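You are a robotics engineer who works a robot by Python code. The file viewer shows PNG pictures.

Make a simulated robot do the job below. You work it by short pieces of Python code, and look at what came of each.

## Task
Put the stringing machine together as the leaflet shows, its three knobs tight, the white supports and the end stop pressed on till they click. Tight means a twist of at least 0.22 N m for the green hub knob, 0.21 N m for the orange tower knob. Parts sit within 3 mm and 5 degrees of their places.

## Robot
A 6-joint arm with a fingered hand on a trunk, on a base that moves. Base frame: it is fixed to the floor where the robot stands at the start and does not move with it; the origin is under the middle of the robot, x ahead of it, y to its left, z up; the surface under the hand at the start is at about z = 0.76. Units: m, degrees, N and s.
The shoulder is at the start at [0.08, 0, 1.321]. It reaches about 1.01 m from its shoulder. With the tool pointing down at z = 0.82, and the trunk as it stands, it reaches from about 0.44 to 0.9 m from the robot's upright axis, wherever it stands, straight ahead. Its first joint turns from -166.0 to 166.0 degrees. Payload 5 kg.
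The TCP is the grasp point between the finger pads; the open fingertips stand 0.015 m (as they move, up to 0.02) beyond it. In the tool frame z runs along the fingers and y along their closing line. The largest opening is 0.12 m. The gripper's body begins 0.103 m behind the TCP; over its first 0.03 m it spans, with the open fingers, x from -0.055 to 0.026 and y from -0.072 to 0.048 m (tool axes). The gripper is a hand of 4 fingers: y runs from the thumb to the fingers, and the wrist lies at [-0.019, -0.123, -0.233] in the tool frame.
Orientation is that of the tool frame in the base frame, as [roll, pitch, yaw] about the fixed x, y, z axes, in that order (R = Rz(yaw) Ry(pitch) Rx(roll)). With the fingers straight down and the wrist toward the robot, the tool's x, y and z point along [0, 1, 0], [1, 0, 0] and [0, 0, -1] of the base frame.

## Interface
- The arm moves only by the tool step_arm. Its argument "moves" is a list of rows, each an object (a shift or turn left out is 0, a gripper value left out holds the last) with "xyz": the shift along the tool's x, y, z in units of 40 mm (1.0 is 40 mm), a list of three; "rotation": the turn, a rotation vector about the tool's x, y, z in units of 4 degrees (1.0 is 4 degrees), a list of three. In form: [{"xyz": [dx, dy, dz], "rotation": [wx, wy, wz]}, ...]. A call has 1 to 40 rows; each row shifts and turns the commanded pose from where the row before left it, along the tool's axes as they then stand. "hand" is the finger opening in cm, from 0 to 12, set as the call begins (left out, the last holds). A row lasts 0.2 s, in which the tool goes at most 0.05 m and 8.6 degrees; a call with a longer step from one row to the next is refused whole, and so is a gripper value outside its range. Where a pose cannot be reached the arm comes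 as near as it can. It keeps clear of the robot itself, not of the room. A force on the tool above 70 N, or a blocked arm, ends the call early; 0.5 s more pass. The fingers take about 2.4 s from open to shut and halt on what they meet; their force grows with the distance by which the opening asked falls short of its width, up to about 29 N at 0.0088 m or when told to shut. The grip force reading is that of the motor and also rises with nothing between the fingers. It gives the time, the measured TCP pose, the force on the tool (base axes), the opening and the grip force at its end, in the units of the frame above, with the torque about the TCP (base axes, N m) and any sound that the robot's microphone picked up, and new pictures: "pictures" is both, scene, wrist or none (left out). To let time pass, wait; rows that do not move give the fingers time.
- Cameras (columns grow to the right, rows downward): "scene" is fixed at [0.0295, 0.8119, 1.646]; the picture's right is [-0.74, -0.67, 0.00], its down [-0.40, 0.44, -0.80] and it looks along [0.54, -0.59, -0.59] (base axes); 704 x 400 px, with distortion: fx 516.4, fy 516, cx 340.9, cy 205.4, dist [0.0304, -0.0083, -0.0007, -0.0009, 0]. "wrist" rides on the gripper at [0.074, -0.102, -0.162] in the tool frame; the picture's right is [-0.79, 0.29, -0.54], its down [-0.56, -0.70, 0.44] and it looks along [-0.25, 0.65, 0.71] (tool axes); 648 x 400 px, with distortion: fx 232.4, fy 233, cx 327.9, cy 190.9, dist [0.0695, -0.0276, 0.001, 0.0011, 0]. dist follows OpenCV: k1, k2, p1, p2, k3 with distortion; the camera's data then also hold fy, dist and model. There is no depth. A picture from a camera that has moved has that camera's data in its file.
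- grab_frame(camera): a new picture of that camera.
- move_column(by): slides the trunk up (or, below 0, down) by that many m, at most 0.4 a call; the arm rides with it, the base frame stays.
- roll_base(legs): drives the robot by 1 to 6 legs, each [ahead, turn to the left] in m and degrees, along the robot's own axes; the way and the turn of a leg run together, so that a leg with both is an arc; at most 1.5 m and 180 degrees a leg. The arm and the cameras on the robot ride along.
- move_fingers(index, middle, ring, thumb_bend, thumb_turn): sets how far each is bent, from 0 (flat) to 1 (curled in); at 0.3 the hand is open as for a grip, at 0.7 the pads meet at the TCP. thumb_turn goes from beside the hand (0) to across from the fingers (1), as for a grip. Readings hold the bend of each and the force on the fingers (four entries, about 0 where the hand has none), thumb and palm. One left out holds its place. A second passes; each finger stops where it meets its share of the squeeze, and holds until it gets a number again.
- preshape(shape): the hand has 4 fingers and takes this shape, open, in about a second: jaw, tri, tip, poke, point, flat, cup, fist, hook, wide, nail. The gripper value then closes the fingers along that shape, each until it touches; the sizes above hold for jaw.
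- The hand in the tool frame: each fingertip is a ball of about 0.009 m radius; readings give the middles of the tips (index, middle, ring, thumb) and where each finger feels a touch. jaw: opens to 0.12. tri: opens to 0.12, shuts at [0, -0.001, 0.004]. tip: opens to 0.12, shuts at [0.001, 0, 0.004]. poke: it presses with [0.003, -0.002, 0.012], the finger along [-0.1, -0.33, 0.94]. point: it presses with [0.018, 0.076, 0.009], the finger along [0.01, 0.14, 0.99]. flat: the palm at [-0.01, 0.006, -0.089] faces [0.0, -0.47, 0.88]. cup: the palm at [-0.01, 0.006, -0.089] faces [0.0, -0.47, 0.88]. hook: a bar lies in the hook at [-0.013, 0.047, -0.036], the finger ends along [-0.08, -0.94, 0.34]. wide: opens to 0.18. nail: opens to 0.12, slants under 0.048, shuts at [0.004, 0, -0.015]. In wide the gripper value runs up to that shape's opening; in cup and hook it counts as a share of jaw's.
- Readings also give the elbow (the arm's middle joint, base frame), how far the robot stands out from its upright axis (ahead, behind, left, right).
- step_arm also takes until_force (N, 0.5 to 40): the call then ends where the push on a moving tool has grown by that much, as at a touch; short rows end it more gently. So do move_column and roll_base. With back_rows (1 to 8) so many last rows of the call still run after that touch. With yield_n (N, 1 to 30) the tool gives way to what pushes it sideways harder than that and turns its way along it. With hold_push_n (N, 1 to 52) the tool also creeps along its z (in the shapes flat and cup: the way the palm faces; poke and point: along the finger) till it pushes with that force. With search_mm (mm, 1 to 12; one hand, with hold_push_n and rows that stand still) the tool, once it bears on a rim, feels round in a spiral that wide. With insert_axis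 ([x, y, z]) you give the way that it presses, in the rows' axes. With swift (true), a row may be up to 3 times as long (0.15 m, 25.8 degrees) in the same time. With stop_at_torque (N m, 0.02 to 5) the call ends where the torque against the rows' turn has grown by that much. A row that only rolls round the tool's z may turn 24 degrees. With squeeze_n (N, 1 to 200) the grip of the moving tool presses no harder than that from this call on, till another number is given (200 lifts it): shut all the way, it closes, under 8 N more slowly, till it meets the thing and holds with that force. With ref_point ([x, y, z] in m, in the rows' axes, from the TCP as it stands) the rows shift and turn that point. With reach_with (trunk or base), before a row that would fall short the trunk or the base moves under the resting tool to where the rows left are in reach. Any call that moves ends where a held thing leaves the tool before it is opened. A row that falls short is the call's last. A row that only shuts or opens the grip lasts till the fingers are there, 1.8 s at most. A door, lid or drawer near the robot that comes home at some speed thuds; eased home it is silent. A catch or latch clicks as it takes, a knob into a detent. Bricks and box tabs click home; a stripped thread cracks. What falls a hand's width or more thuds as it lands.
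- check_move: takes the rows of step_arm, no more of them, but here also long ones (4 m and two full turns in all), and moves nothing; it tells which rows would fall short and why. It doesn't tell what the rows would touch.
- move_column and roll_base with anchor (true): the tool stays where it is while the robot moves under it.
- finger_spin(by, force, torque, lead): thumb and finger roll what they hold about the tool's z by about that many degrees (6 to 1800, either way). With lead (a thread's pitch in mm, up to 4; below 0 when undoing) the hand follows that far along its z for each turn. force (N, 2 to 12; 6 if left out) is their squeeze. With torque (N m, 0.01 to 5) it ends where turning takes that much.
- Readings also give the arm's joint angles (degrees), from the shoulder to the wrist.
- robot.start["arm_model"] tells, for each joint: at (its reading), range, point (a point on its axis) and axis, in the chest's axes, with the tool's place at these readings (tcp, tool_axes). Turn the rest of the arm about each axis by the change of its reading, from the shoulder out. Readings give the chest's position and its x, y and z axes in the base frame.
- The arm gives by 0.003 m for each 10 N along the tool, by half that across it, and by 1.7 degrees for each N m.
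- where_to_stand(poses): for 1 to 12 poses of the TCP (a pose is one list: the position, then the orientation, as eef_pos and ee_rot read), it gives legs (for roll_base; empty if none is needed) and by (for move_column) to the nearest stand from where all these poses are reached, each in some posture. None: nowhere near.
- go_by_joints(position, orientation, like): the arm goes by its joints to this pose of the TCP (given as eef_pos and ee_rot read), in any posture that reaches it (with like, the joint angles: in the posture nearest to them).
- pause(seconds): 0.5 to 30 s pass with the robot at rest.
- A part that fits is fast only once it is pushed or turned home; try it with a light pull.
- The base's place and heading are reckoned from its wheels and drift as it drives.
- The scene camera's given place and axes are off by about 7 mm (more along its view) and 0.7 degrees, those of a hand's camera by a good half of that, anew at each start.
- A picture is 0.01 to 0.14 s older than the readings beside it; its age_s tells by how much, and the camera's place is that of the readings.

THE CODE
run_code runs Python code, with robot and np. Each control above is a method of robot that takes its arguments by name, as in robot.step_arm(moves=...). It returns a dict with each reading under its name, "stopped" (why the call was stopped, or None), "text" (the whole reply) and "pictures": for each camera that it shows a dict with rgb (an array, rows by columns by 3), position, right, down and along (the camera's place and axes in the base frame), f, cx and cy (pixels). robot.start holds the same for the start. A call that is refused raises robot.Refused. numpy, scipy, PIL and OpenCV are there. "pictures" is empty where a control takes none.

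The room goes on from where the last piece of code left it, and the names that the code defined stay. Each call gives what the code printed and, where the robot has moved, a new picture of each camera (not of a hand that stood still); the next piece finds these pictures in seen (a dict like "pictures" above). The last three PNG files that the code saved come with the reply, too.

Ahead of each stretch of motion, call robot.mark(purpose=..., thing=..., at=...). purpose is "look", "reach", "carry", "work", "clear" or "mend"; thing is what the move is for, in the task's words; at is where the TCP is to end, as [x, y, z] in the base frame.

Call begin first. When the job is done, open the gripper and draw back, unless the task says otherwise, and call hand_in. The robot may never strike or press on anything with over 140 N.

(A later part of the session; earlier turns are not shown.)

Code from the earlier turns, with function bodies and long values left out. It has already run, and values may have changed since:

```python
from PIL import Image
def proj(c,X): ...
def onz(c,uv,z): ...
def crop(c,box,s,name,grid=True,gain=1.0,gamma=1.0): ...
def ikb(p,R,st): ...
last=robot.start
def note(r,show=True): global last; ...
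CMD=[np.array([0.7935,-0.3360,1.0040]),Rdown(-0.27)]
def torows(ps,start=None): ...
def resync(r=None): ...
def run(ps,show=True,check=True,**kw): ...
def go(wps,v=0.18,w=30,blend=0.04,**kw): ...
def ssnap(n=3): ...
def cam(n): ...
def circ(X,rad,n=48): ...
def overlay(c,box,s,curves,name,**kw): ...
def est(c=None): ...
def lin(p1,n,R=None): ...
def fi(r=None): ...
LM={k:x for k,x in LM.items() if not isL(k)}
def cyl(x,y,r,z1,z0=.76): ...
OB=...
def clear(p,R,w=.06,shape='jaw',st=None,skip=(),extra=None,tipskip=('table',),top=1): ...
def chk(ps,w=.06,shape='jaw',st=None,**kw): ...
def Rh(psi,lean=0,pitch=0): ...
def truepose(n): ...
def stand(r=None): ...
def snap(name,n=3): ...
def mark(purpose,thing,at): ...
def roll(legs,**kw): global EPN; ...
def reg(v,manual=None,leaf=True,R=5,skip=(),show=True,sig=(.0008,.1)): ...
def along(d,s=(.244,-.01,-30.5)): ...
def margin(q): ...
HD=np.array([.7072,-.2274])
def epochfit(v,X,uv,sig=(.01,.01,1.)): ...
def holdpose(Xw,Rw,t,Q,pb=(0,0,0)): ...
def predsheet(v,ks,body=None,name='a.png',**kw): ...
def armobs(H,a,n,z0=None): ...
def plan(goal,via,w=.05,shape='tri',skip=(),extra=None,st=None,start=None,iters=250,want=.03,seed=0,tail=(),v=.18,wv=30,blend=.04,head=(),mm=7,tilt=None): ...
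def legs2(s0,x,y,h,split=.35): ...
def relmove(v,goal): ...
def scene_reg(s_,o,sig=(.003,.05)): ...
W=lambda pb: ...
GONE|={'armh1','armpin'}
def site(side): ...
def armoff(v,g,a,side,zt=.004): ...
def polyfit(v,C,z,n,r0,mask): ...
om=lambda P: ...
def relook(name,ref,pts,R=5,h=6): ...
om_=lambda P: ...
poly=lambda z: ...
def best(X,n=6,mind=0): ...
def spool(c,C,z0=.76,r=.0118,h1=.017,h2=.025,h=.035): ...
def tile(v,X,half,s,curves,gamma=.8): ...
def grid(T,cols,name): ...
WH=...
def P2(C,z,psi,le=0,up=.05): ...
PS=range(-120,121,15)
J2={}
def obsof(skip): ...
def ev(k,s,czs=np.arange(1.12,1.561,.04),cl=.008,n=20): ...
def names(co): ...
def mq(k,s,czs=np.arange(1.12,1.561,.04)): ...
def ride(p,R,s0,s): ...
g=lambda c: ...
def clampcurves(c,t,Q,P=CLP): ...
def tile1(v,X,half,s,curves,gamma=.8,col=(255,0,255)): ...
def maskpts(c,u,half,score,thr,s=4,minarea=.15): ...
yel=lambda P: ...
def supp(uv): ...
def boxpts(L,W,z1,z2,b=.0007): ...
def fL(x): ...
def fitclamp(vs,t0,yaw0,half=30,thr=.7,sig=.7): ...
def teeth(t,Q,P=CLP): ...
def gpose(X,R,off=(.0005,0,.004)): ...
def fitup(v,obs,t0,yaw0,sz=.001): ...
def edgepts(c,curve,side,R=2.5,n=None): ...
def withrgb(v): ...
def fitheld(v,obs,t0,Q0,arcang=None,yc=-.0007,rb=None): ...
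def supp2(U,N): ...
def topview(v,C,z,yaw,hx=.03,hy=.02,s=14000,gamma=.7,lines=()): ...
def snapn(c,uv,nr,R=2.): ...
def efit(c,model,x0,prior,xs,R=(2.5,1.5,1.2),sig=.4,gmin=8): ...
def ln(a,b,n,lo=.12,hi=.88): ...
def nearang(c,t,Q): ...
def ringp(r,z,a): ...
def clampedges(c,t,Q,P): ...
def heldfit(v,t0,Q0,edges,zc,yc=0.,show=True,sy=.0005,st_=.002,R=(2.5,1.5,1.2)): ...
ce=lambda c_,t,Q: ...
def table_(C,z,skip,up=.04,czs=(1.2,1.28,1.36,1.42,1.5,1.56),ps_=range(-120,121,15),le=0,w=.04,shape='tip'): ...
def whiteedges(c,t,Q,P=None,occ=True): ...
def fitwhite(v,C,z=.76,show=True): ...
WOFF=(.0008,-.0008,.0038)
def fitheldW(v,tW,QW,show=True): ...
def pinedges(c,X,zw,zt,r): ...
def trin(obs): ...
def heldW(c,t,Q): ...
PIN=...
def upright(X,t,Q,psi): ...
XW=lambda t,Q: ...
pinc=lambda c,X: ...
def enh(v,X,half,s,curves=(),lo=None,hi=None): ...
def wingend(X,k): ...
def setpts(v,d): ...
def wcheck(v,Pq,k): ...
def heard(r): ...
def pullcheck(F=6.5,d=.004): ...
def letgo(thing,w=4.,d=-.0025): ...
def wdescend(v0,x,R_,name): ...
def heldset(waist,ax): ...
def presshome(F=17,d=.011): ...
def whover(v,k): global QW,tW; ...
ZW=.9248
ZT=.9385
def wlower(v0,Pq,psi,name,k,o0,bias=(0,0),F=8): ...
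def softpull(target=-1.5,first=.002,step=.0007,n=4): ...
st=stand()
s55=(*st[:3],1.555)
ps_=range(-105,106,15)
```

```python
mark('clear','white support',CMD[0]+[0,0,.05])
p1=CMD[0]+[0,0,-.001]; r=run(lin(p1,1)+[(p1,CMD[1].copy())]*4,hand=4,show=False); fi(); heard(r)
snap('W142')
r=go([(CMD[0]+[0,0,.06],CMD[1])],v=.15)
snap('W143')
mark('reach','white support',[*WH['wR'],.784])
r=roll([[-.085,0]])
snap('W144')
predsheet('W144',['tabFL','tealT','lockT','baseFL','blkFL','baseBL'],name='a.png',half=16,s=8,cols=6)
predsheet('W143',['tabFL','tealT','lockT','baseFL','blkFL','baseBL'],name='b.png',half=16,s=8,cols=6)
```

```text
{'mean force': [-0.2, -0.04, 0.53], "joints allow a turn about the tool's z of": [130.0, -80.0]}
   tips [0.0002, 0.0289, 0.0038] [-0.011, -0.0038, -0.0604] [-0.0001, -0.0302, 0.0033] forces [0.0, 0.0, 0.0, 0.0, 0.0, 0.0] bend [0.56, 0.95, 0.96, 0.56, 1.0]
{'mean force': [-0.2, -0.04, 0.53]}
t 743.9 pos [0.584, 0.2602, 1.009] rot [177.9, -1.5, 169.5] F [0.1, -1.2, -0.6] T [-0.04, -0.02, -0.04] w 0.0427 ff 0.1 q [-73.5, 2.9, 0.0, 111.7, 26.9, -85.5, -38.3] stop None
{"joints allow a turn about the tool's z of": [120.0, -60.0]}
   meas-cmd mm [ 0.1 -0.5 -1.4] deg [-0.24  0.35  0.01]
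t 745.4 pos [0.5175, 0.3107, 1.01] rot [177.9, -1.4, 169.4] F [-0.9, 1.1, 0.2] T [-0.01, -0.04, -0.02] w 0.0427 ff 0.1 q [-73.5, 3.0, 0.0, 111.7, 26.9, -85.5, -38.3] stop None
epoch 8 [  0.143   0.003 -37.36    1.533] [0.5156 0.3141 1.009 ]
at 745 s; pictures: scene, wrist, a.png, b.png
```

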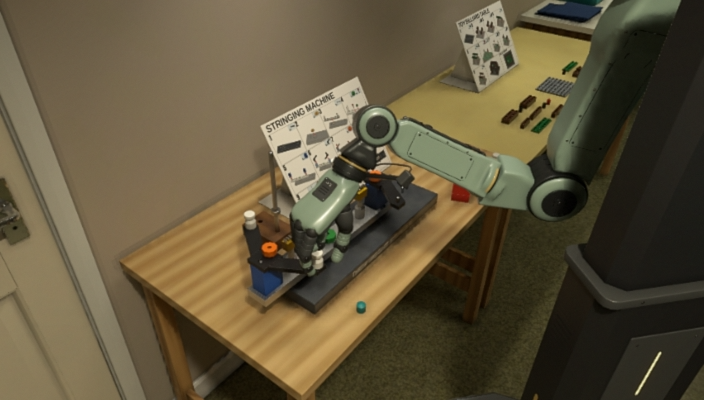

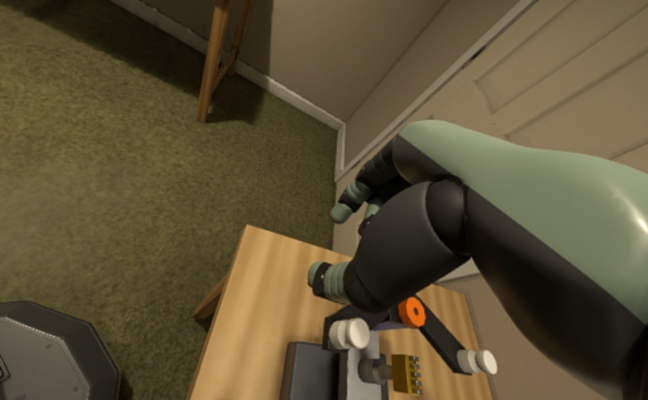

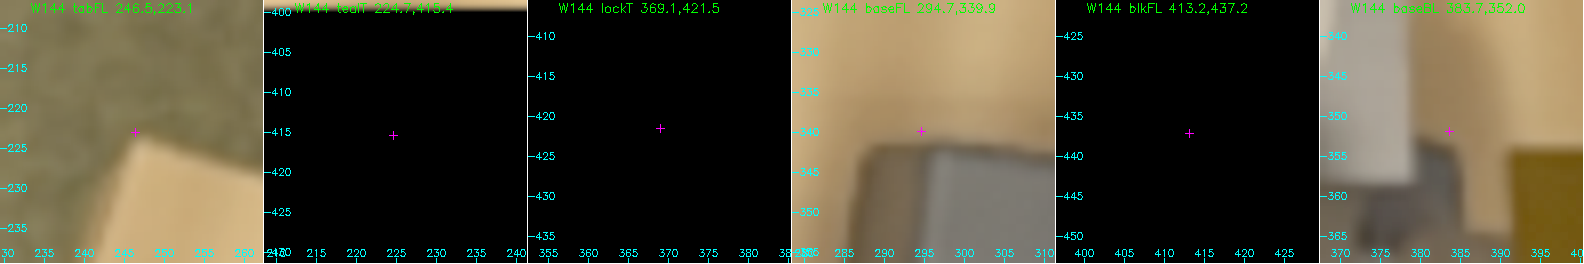

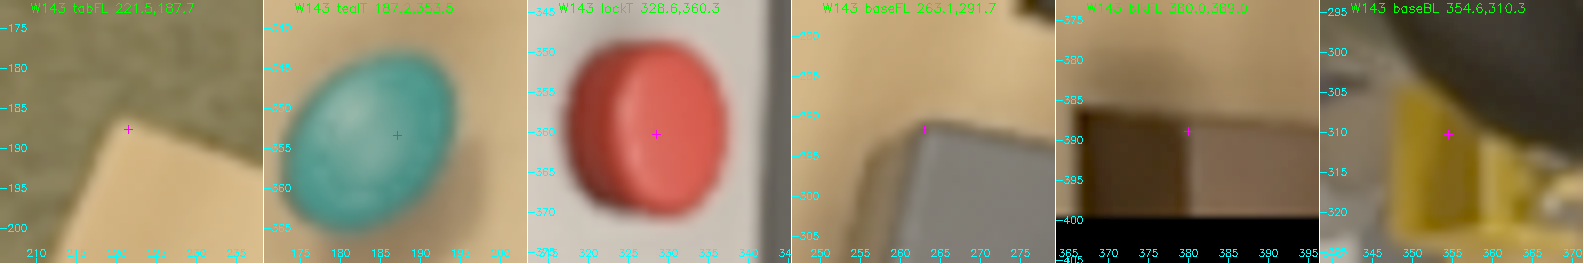

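```python
o={'tabFL':(246.7,224.5),'baseFL':(295.2,341.8),'baseBL':(384.8,353.6)}
epochfit('W144',np.array([LM[k] for k in o]),np.array(list(o.values())),sig=(.004,.004,.3))
CMD[0],CMD[1]=est(); st=stand(); print(st)
ps_=range(-105,106,15); print('     ',''.join('%5d'%a for a in ps_))
for cz in (1.533,1.49,1.45): print('wR',cz,''.join('%5d'%min(margin(ikb(p,R,(*st[:3],cz))) for p,R in P2(WH['wR'],.784,a,0,.035)) for a in ps_))
for cz in (1.555,1.533,1.49): print('RF',cz,''.join('%5d'%min(margin(ikb(p,R,(*st[:3],cz))) for p,R in P2(PIN['RF'],.948,a,0,.035)) for a in ps_))
```

```text
epoch 8 [-0.0006  0.0066  0.0087] view [-0.   0.1 -0.1] [ 0.01  0.03 -0.  ] res [0.1 0.1 0.3]
(0.14160986643148335, 0.005051103142478334, -37.40879177996365, 1.5334)
       -105  -90  -75  -60  -45  -30  -15    0   15   30   45   60   75   90  105
wR 1.533   -99  -99  -99  -99  -99  -99  -99  -99  -99  -99  -99  -99  -99  -99  -99
wR 1.49   -99  -99   15   17   11  -99  -99  -99  -99  -99  -99  -99  -99  -99  -99
wR 1.45    11   26   32   33   30   22  -99  -99  -99  -99  -99  -99  -99  -99  -99
RF 1.555    -8   -1    7   12    7    3    0    0    3    9   18   18   10    2   -4
RF 1.533   -11   -3    4   12    8    3    0    0    4   10   19   15    7    0   -6
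RF 1.49   -16   -9   -1    7    9    5    3    3    6   13   17    9    1   -5  -12
at 745 s; pictures: none, as the robot has not moved
```

```python
RR_=Rh(-45); gW=gpose([*WH['wR'],.78],RR_,WOFF); D_=.09; goal=(gW[0]+[0,0,.045+D_],RR_)
ps=plan(goal,[(np.array([.62,.08,1.02]),Rh(50)),(np.array([.66,-.27,1.0]),Rh(0))],w=.04,shape='tip',iters=300,v=.25,wv=38,want=.04,mm=10,blend=.06)
print(robot.check_move(moves=torows(ps))['text'][:100])
```

```text
rows 22 min joint margin 11 at 6 [(0.039, 'pRF', 'tip', 8), (0.041, 'sLF', 'tip', 2), (0.052, 'mR1', 'tip', 9), (0.053, 'eRF', 'tip', 8)]
via [([0.572, 0.062, 1.002], 42, 3), ([0.597, -0.227, 0.972], 3, 2)] len 0.93
every row is in reach
fingertips at the last pose, as now bent (base frame): [[0.63, -0.632, 0.913],
at 745 s; pictures: scene, wrist
```

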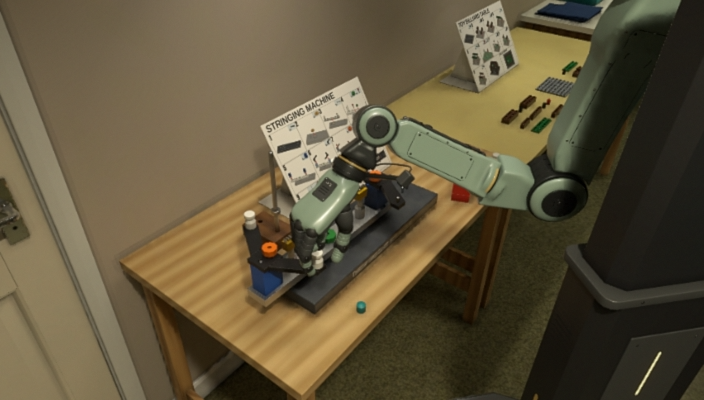

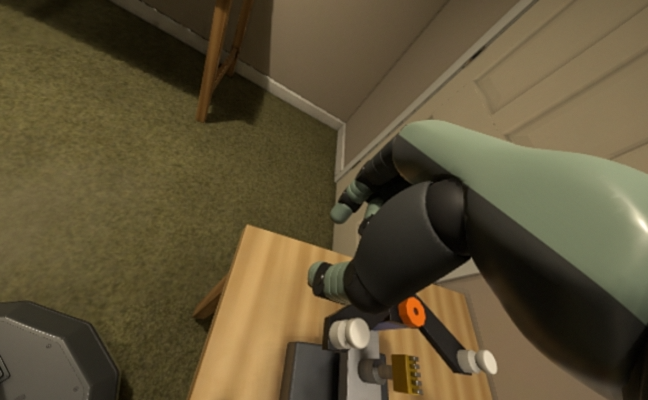

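```python
r=run(ps)
snap('W145'); reg('W145')
r=robot.move_column(by=-D_); note(r); resync()
v='W146'; snap(v); c=cam(v); print(truepose(v)[0],gW[0])
uv=proj(c,np.array([*WH['wR'],.795]))[0]; print(uv)
x=fitwhite(v,WH['wR'])
```

```text
t 750.2 pos [0.6087, -0.6119, 0.9168] rot [-179.8, -0.3, 44.4] F [0.6, 0.5, 0.0] T [0.02, 0.03, 0.0] w 0.0427 ff 0.0 q [20.6, 30.5, 0.0, 57.0, 10.0, -51.9, -16.4] stop None
{"joints allow a turn about the tool's z of": [70.0, -40.0]}
   meas-cmd mm [-0.4 -0.9 -2. ] deg [ 0.35 -0.07 -0.1 ]
reg W145 ['wtop'] 0 rms 0.07 corr mm [ 0.   0.2 -0. ] [0.01 0.   0.01]
t 751.8 pos [0.6099, -0.6119, 0.8279] rot [-179.9, -0.2, 44.4] F [0.0, 0.3, -0.7] T [0.03, -0.02, -0.03] w 0.0427 ff 0.1 q [20.5, 30.4, 0.0, 57.4, 9.9, -52.0, -16.3] stop None
[ 0.6128 -0.606   0.8284] [ 0.6134 -0.6055  0.7838]
[312.0608 249.7866]
W146 white at [ 0.6111 -0.6053  0.76  ] med 0.55
at 752 s; pictures: scene, wrist, a.png
```

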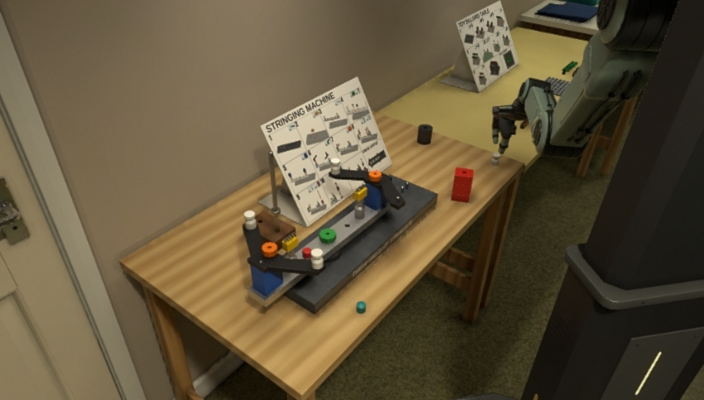

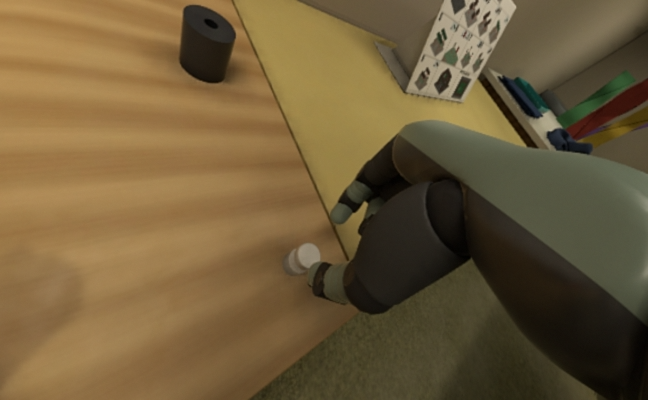

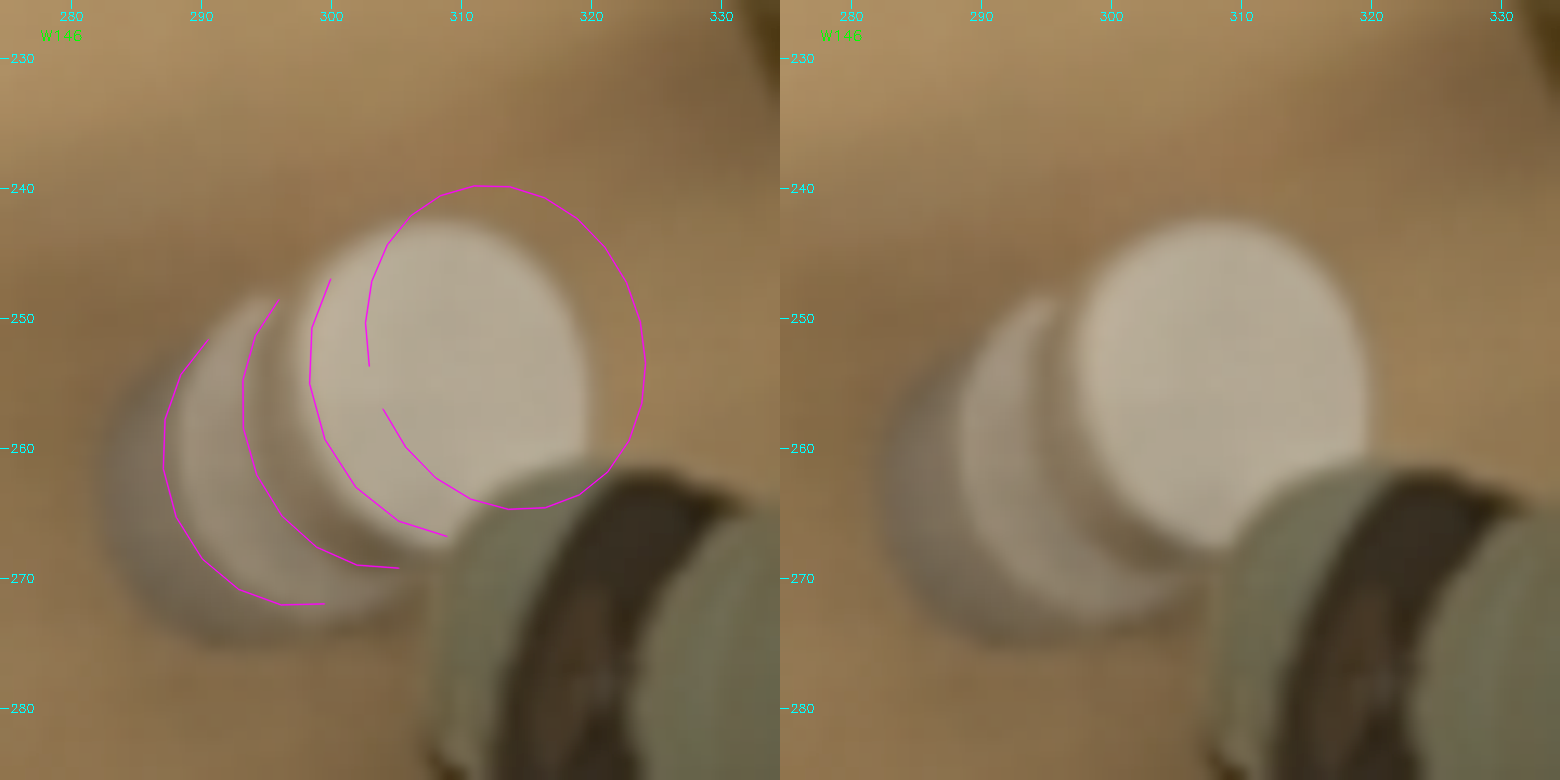

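```python
x0=onz(cam('W146'),np.array((308.5,255.)),.7951); x=fitwhite('W146',x0,show=False)
assert np.linalg.norm(x[:2]-x0[:2])<.0015
w_=wdescend('W146',x,RR_,'W147')
```

```text
W146 white at [ 0.6099 -0.5993  0.7601] med 0.24
t 753.4 pos [0.6069, -0.6058, 0.7817] rot [-179.7, 0.3, 44.3] F [-0.2, -0.1, 0.3] T [-0.04, -0.01, -0.01] w 0.0427 ff 0.1 q [20.3, 31.2, 0.0, 48.2, 10.5, -43.8, -18.0] stop None
{"joints allow a turn about the tool's z of": [60.0, -30.0]}
   meas-cmd mm [ 1.2  0.  -1.8] deg [ 0.    0.42 -0.2 ]
   tips [0.0002, 0.0289, 0.0038] [-0.0109, -0.0042, -0.0564] [-0.0001, -0.0302, 0.0033] forces [0.1, 0.1, 0.0, 0.0, 0.0, 0.0] bend [0.56, 0.93, 0.95, 0.56, 1.0]
W147 white at [ 0.6104 -0.6001  0.76  ] med 0.18
[ 0.61   -0.6015  0.7816] [ 0.6099 -0.6004  0.7835] waist in tool [ 0.0013 -0.0007  0.0016]
at 753 s; pictures: scene, wrist, a.png
```

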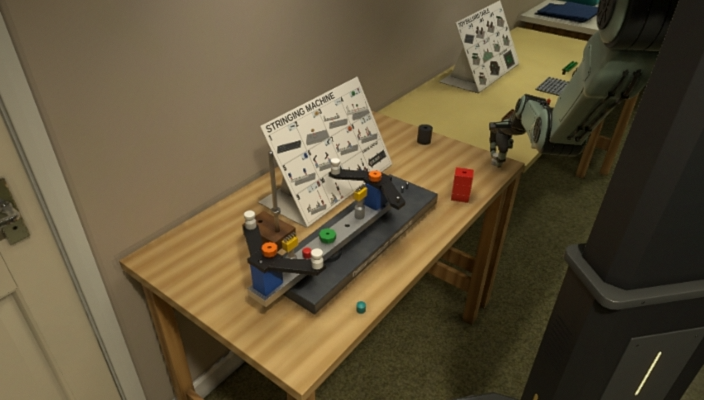

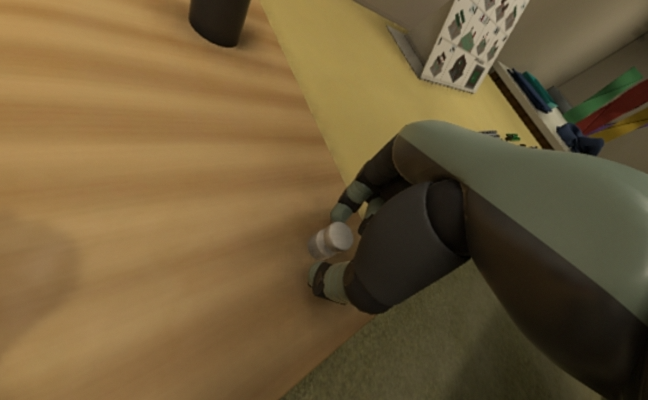

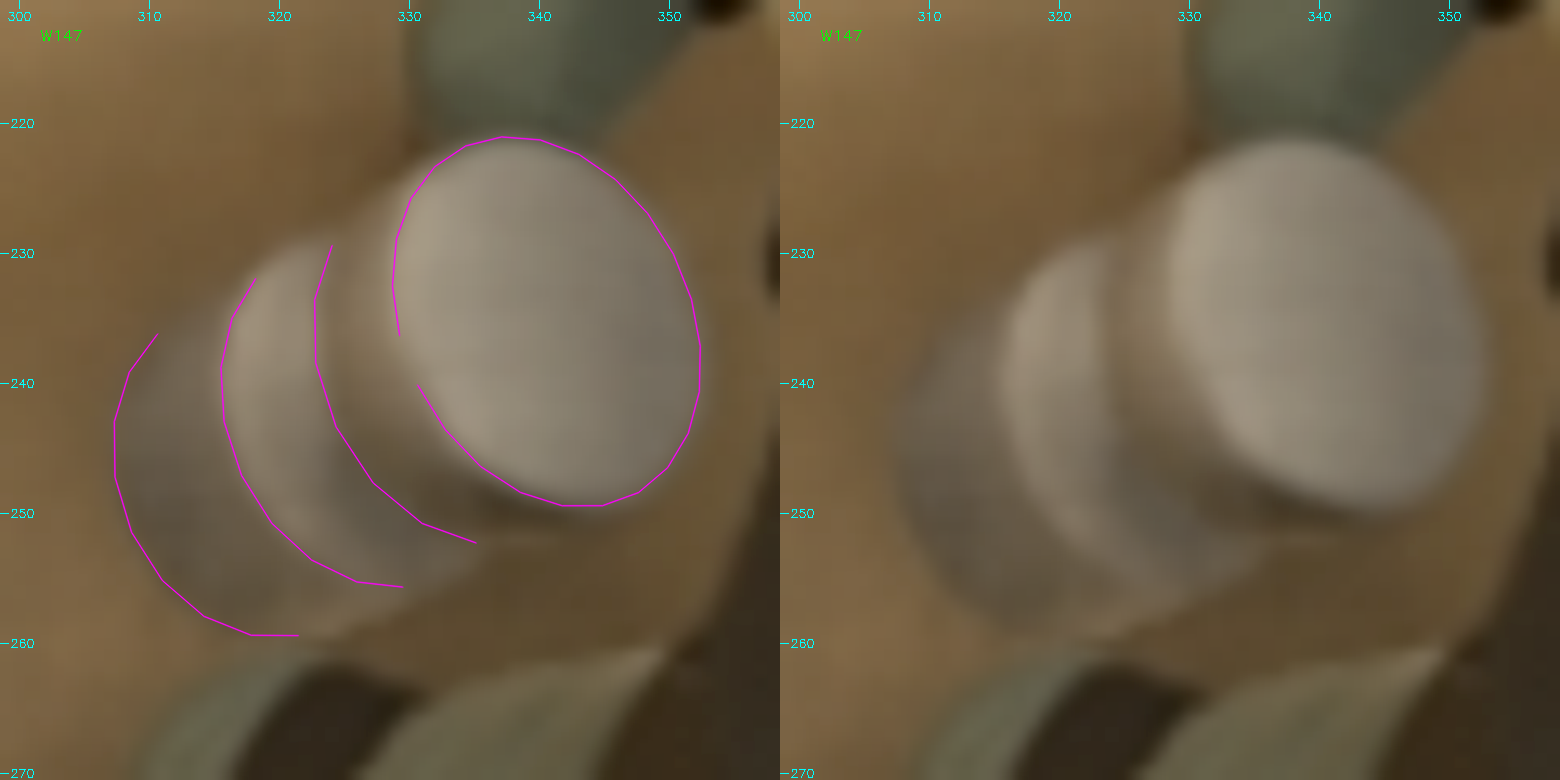

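```python
p1=CMD[0]+[0,0,.0015]
r=run(lin(p1,2)+[(p1,CMD[1].copy())]*5,hand=0,squeeze_n=20); fi()
OB.pop('wR'); GONE.add('w_r')
mark('carry','white support',[*PIN['RF'],.949])
r=robot.move_column(by=.095); note(r); resync(); fi()
snap('W148'); tW,QW=fitheldW('W148',*heldset((.001,-.0005,.0033),(0.005,.033)))
CMD[0],CMD[1]=est()
PIN['RF']=np.array([.5925,-.0295])
hov=upright([*PIN['RF'],ZT+.024],tW,QW,48)
ps=plan(hov,[(np.array([.63,-.3,.97]),Rh(5))],w=.02,shape='tip',skip=('pRF','eRF'),extra=XW(tW,QW),tail=[(hov[0]+[0,-.03,.012],hov[1])],v=.22,wv=35,blend=.04,iters=150,tilt=0,mm=10,want=.035)
chk(ps,.02,'tip',stand(),extra=XW(tW,QW),tipskip=())
```

```text
t 756.4 pos [0.6066, -0.6065, 0.7844] rot [-179.8, 0.3, 44.3] F [0.2, -0.1, 0.9] T [-0.02, -0.04, -0.02] w 0.0204 ff 4.8 q [20.3, 31.2, 0.0, 48.6, 10.5, -44.1, -17.9] stop None
{'mean force': [-0.02, 0.18, 0.97], 'touch': [[0.0006, 0.013, 0.0083], None, None, [0.0002, -0.0097, 0.0062]], "joints allow a turn about the tool's z of": [70.0, -30.0]}
   meas-cmd mm [ 0.9 -0.7 -0.6] deg [-0.07  0.35 -0.2 ]
   tips [0.0011, 0.0183, 0.0048] [-0.0107, -0.0044, -0.0608] [0.0004, -0.0168, 0.0036] forces [3.3, 0.0, 0.1, 0.0, 3.4, 0.0] bend [0.63, 0.96, 0.98, 0.64, 1.0]
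t 758.1 pos [0.6071, -0.6067, 0.8781] rot [-179.7, 0.3, 44.3] F [-0.1, -0.1, -0.6] T [-0.05, -0.01, 0.02] w 0.0204 ff 5.1 q [20.2, 31.1, 0.0, 48.7, 10.4, -44.1, -17.8] stop None
   tips [0.0011, 0.0183, 0.0048] [-0.0107, -0.0044, -0.0608] [0.0004, -0.0168, 0.0036] forces [2.7, 0.0, 0.0, 0.0, 3.0, 0.0] bend [0.63, 0.96, 0.98, 0.64, 1.0]
W148 shift [ 0.9  0.6 -1.2] rot [-0.7 -0.1 -0. ] sd [0.4 0.6 0.8] [1.  0.5 5. ] med 0.16
  waist [0.0019 0.0001 0.0021] axis [ 0.007  0.021 -1.   ] yc 0.0007500000000000007
rows 17 min joint margin 20 at 14 [(0.034, 'mR1', 'held', 16), (0.05, 'red', 'held', 5), (0.061, 'drum', 'held', 5), (0.074, 'mR0', 'tip', 12)]
via [([0.602, -0.3, 0.944], 7, 0)] len 0.58
rows 17 min joint margin 20 at 14 [(0.02, 'pRF', 'held', 16), (0.034, 'eRF', 'held', 16), (0.034, 'mR1', 'held', 16), (0.05, 'red', 'held', 5)]
at 758 s; pictures: scene, wrist, a.png
```

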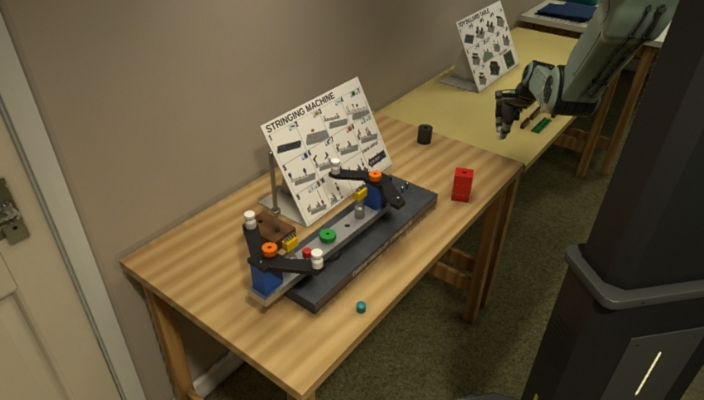

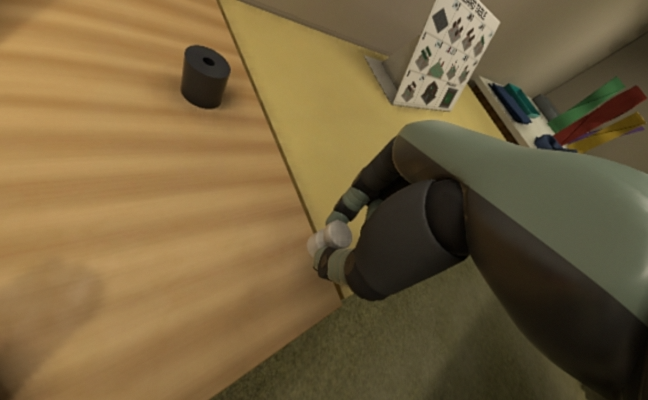

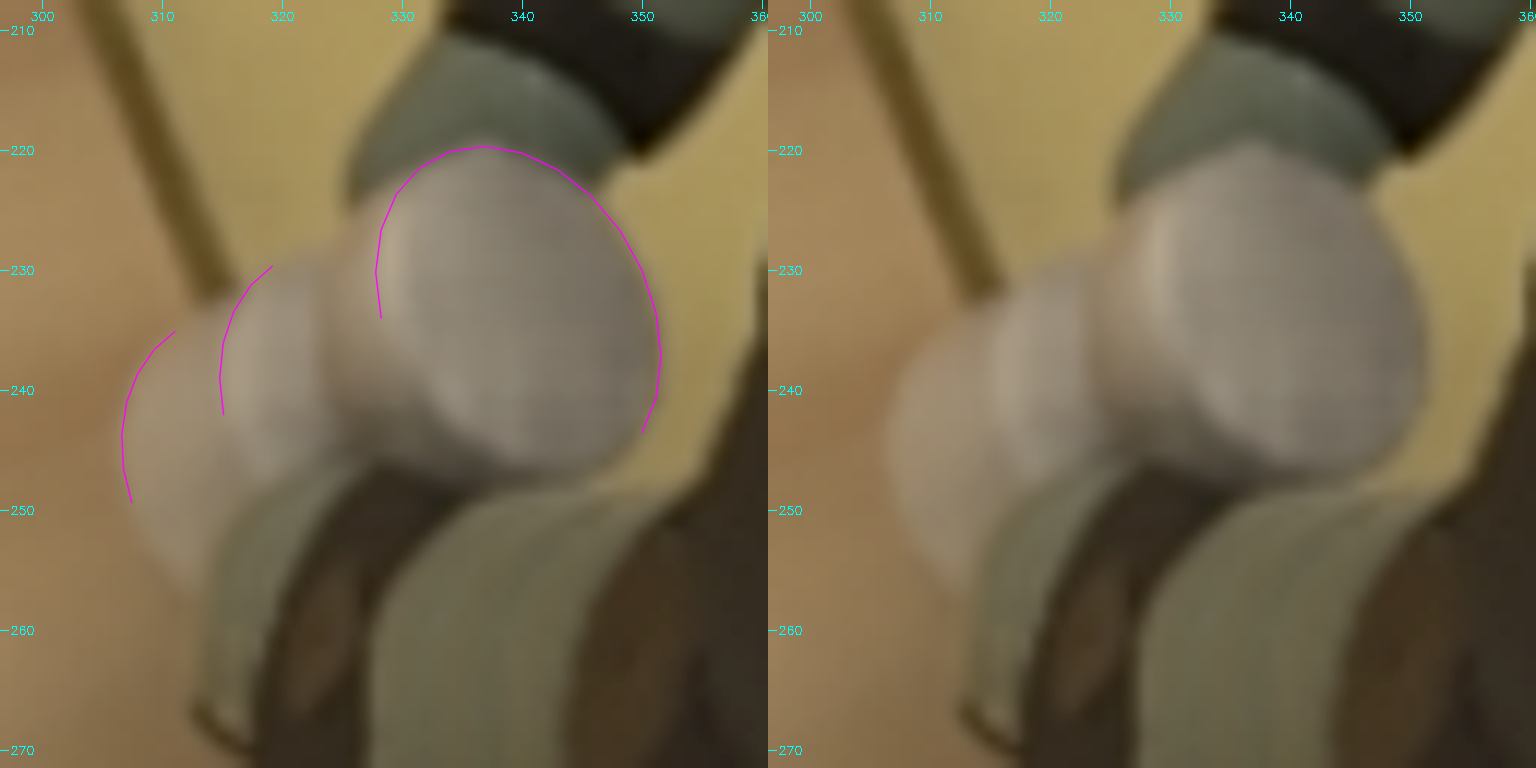

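```python
r=run(ps,hand=0,squeeze_n=20); fi()
whover('W149','RF')
```

```text
t 762.0 pos [0.591, -0.0363, 0.9857] rot [178.8, -0.1, 137.8] F [1.4, 0.7, 0.5] T [0.01, 0.02, 0.02] w 0.0178 ff 13.8 q [-20.7, -6.0, 0.0, 116.9, 34.1, -92.2, -57.8] stop None
{'touch': [[0.0012, 0.0124, 0.0052], None, None, [0.0002, -0.01, 0.0041]], "joints allow a turn about the tool's z of": [130.0, -40.0]}
   meas-cmd mm [-3.6 -0.1  1.1] deg [-0.2  -0.26  0.29]
   tips [0.0019, 0.0172, 0.0037] [-0.0107, -0.004, -0.0644] [0.0001, -0.0166, 0.0022] forces [9.8, 0.0, 0.0, 0.0, 9.6, 0.1] bend [0.64, 0.98, 0.99, 0.65, 1.0]
reg W149 ['baseBL', 'bHoleR'] 0 rms 1.13 corr mm [-0.3 -0.8 -0.3] [-0.08  0.06  0.01]
W149 shift [-0.  -0.3  0.3] rot [-0.1 -0.2 -0. ] sd [0.4 0.6 0.8] [1.  0.5 5. ] med 0.25
  waist [ 0.0019 -0.0002  0.0024] axis [ 0.011  0.018 -1.   ] yc 0.0002999999999999999
[ 0.589  -0.0308  0.9622] [-0.0081  0.0052  1.    ]
at 762 s; pictures: scene, wrist, a.png, b.png
```

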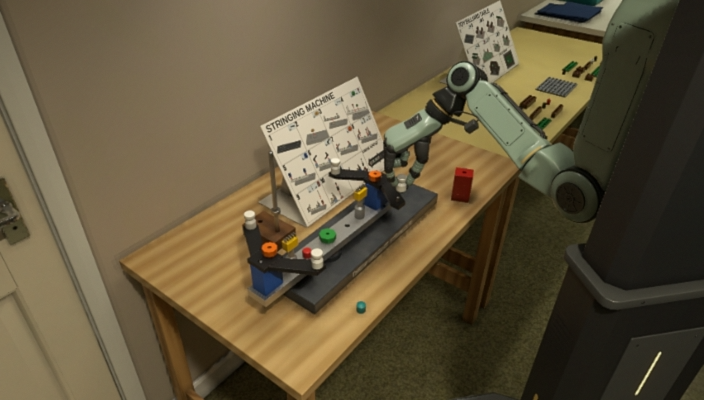

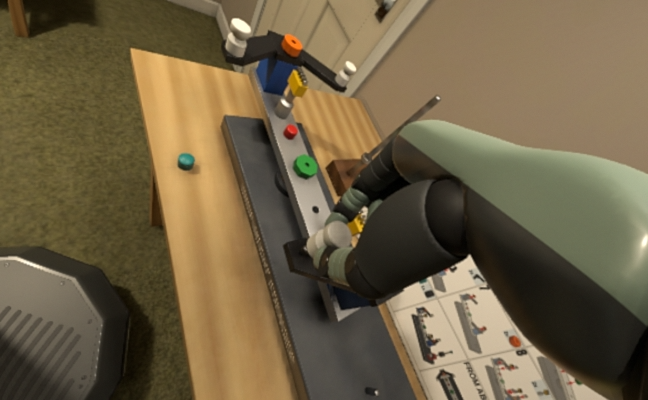

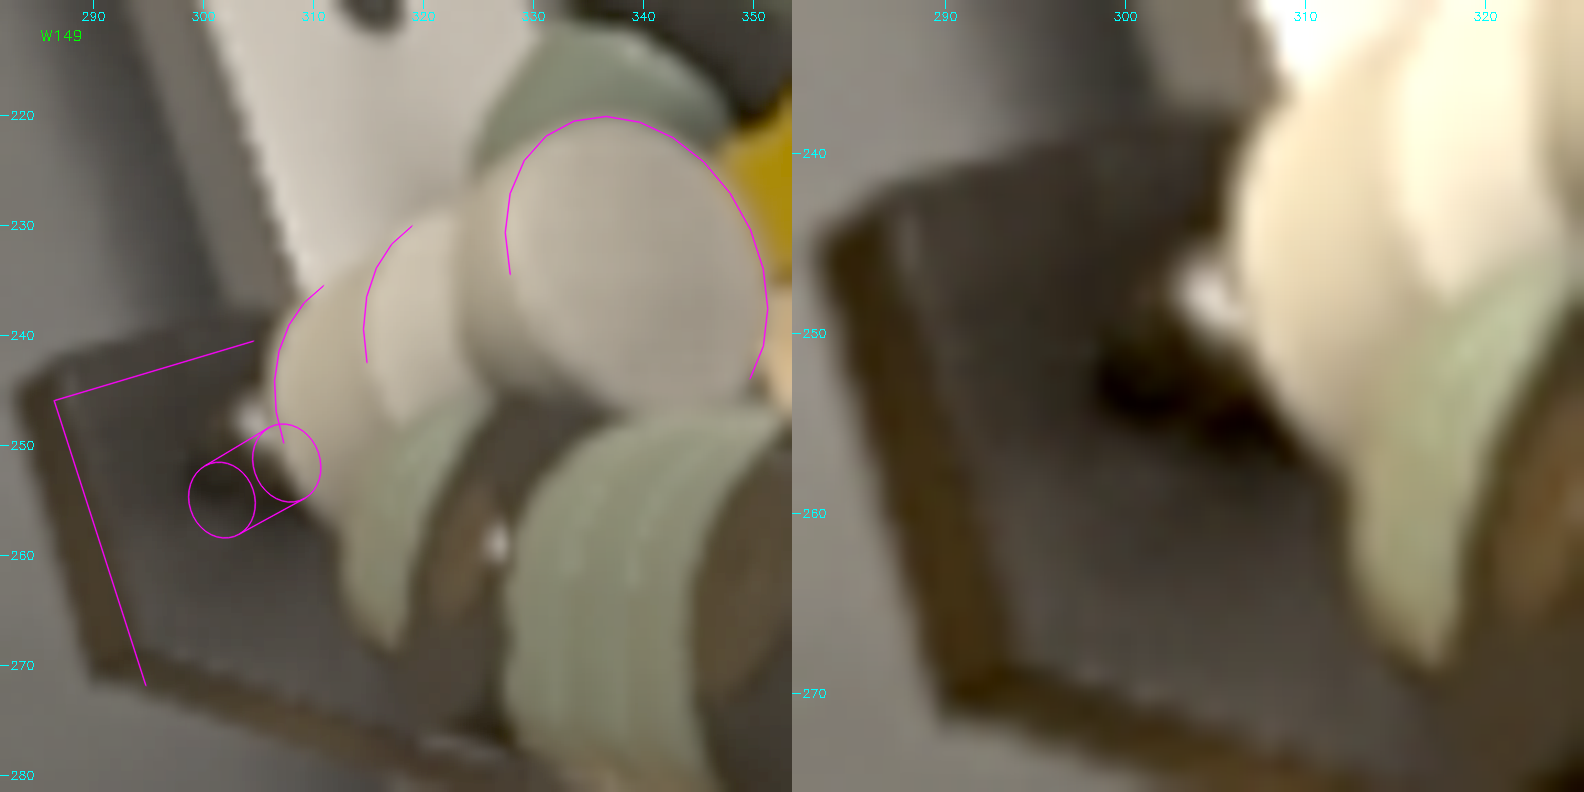

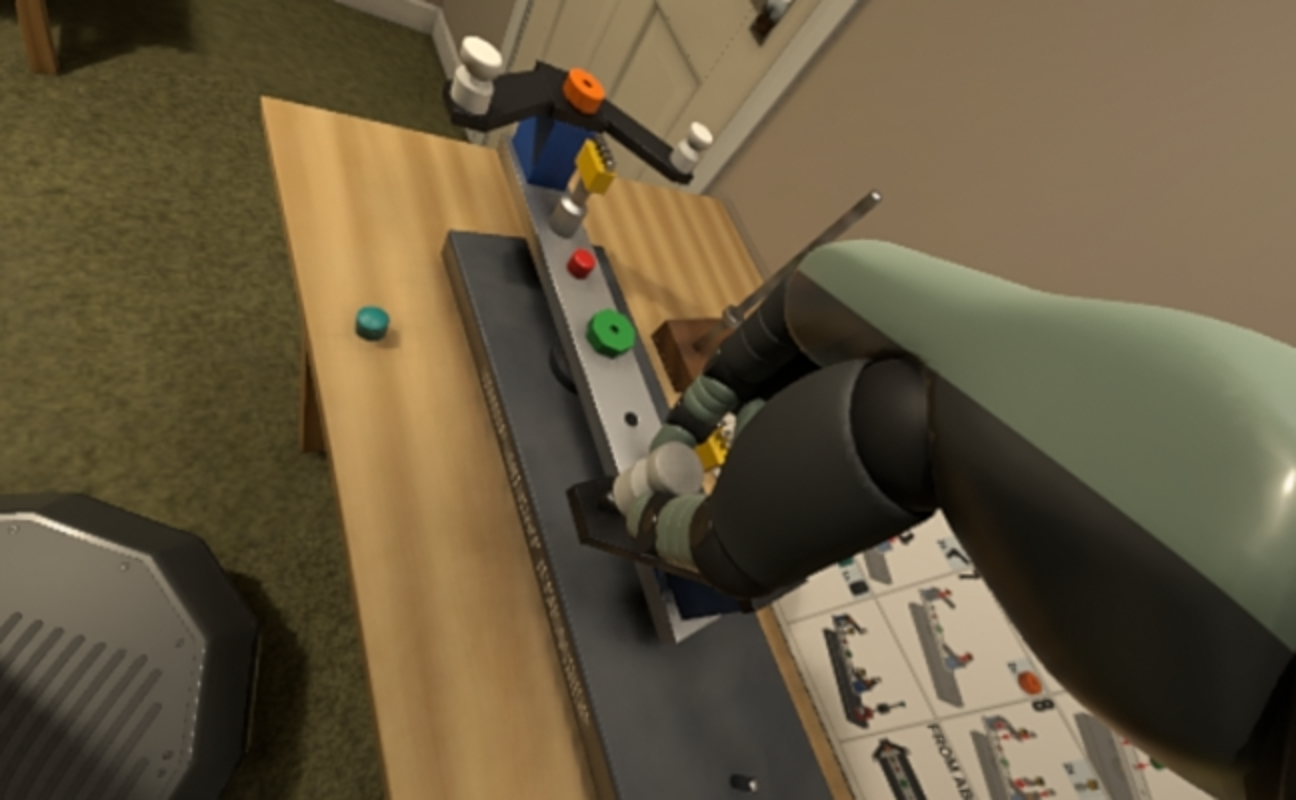

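```python
import inspect
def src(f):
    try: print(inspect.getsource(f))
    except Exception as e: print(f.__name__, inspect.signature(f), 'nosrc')
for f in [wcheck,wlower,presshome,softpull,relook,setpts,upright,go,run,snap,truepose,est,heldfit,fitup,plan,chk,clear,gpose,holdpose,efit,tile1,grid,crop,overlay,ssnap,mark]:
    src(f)
```

```text
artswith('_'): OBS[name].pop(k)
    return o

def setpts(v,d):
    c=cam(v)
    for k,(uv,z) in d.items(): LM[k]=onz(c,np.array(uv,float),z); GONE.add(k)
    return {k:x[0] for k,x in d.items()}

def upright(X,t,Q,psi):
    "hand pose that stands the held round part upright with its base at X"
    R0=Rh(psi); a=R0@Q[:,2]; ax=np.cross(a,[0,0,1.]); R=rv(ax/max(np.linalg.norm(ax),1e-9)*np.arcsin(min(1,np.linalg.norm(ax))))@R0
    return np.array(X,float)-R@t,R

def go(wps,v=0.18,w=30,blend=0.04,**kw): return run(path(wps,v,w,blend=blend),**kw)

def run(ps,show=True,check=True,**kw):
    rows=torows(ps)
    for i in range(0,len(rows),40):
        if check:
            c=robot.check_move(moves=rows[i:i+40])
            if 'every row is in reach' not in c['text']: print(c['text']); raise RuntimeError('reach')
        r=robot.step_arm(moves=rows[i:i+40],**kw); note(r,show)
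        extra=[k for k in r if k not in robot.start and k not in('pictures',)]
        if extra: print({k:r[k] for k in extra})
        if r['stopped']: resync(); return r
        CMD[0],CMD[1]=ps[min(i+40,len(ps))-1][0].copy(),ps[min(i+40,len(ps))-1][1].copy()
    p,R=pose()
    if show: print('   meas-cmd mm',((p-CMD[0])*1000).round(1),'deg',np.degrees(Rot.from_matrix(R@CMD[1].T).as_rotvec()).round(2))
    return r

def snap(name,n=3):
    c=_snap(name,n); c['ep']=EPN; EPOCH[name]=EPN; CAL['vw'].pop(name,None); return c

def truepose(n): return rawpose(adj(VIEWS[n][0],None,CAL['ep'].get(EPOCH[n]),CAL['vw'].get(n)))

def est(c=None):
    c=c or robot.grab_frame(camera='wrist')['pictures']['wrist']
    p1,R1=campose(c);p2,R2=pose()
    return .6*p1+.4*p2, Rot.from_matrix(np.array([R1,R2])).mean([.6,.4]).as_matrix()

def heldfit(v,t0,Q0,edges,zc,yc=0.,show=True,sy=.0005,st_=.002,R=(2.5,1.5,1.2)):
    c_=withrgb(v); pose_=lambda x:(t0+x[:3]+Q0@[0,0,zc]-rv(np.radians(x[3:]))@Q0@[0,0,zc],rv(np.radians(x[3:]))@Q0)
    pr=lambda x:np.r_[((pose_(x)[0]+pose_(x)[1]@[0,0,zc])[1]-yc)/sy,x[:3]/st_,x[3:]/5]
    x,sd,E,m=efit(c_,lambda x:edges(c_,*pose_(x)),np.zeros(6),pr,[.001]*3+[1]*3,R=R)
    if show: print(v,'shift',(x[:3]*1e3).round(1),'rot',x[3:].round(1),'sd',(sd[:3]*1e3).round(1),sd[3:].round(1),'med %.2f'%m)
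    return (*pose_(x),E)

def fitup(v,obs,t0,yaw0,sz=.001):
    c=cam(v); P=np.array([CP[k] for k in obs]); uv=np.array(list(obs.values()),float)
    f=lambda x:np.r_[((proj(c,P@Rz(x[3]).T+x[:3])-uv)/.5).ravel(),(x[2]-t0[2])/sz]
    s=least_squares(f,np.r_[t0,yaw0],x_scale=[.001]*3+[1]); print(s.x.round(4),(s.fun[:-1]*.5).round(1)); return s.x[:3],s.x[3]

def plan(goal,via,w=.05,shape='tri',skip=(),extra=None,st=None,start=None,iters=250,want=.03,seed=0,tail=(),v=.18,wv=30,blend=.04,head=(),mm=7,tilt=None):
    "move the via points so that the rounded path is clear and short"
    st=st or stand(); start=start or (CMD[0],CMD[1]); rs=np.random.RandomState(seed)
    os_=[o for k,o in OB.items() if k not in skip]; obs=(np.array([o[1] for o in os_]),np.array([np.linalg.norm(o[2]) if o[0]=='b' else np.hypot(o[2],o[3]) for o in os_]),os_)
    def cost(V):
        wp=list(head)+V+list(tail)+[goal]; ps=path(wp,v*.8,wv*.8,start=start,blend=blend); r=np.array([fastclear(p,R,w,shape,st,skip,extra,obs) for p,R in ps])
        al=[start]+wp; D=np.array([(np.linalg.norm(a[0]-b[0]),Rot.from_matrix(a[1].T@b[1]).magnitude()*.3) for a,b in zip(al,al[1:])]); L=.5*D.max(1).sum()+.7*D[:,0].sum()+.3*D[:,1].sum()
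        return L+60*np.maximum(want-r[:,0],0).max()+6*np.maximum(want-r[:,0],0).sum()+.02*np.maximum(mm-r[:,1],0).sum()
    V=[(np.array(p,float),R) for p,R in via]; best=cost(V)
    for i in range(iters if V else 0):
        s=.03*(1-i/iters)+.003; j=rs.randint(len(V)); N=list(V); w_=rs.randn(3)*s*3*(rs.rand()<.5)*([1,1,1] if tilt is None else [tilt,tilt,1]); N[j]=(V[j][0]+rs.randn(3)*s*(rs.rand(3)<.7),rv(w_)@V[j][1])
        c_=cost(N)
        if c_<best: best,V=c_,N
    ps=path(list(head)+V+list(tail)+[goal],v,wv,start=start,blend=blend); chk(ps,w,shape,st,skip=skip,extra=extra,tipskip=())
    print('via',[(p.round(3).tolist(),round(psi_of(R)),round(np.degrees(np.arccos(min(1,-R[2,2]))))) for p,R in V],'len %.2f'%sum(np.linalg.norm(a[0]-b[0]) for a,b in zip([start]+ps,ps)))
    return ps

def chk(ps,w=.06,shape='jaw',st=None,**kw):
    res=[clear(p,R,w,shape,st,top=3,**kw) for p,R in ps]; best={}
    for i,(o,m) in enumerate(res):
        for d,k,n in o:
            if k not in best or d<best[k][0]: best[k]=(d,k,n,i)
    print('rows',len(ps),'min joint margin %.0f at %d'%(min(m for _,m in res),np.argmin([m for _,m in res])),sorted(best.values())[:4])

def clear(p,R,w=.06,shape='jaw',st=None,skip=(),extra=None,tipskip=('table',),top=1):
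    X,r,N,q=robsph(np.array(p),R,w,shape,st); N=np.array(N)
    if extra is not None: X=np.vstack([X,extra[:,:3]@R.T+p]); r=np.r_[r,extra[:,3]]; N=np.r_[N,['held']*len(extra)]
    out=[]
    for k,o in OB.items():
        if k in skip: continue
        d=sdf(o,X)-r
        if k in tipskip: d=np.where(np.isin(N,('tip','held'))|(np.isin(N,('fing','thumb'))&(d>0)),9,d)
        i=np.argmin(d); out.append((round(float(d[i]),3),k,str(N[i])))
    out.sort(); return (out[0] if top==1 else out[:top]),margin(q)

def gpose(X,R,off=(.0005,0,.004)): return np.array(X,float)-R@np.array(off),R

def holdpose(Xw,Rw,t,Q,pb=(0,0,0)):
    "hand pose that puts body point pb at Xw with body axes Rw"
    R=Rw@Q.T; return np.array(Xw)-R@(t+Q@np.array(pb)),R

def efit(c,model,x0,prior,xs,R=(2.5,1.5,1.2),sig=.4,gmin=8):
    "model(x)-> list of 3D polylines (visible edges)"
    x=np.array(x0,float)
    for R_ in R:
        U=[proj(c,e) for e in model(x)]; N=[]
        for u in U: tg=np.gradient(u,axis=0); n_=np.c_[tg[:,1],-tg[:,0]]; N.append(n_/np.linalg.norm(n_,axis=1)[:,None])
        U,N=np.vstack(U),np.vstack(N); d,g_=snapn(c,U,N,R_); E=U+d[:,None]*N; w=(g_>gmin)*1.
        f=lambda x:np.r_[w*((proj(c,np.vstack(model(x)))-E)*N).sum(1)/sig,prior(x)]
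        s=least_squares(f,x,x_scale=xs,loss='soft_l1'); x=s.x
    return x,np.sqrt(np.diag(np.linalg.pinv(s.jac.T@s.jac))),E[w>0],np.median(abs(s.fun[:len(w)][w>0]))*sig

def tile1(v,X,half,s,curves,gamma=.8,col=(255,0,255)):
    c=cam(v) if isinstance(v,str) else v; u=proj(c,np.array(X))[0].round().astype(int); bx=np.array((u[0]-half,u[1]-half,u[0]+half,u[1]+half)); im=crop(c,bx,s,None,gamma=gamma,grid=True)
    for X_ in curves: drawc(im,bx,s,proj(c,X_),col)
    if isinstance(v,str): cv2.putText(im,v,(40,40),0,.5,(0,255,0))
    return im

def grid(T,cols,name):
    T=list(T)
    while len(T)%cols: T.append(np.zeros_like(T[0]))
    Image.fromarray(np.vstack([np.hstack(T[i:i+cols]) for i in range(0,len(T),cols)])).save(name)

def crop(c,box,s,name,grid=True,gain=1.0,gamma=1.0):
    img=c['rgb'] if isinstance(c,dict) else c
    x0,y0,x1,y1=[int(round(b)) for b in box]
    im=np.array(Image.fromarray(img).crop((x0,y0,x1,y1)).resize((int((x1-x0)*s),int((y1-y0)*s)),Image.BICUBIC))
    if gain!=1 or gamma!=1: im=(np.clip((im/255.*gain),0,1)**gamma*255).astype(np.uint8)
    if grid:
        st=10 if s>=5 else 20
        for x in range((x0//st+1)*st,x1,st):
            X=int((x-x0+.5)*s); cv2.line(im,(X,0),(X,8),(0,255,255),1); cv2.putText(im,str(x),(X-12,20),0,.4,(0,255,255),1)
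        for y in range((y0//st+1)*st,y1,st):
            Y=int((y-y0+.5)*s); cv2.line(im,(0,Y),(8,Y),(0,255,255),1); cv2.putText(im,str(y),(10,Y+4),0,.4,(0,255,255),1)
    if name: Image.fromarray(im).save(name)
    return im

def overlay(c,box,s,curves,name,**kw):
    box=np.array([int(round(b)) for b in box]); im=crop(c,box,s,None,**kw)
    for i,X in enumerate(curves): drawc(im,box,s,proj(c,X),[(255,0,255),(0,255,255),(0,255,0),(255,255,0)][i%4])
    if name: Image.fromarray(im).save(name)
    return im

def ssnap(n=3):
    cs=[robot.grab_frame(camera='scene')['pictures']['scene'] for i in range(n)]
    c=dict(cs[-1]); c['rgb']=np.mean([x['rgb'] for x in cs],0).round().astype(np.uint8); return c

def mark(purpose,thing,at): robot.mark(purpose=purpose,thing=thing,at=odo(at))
at 762 s; pictures: none, as the robot has not moved
```

```python
c=withrgb('W149'); Image.fromarray(c['rgb']).resize((1296,800),Image.BICUBIC).save('a.png')
Pq=onz(cam('W149'),np.array([301.5,251.5]),ZW)[:2]; print(Pq)
Image.fromarray(tile1('W149',[*Pq,ZW],40,10,[circ(np.r_[Pq,ZW],.003) if False else np.array([[*Pq,ZW],[*Pq,ZT]])])).save('b.png')
s=ssnap(); Image.fromarray(s['rgb']).resize((1408,800),Image.BICUBIC).save('c.png')
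```

```text
[ 0.5934 -0.0261]
at 762 s; pictures: a.png, b.png, c.png
```

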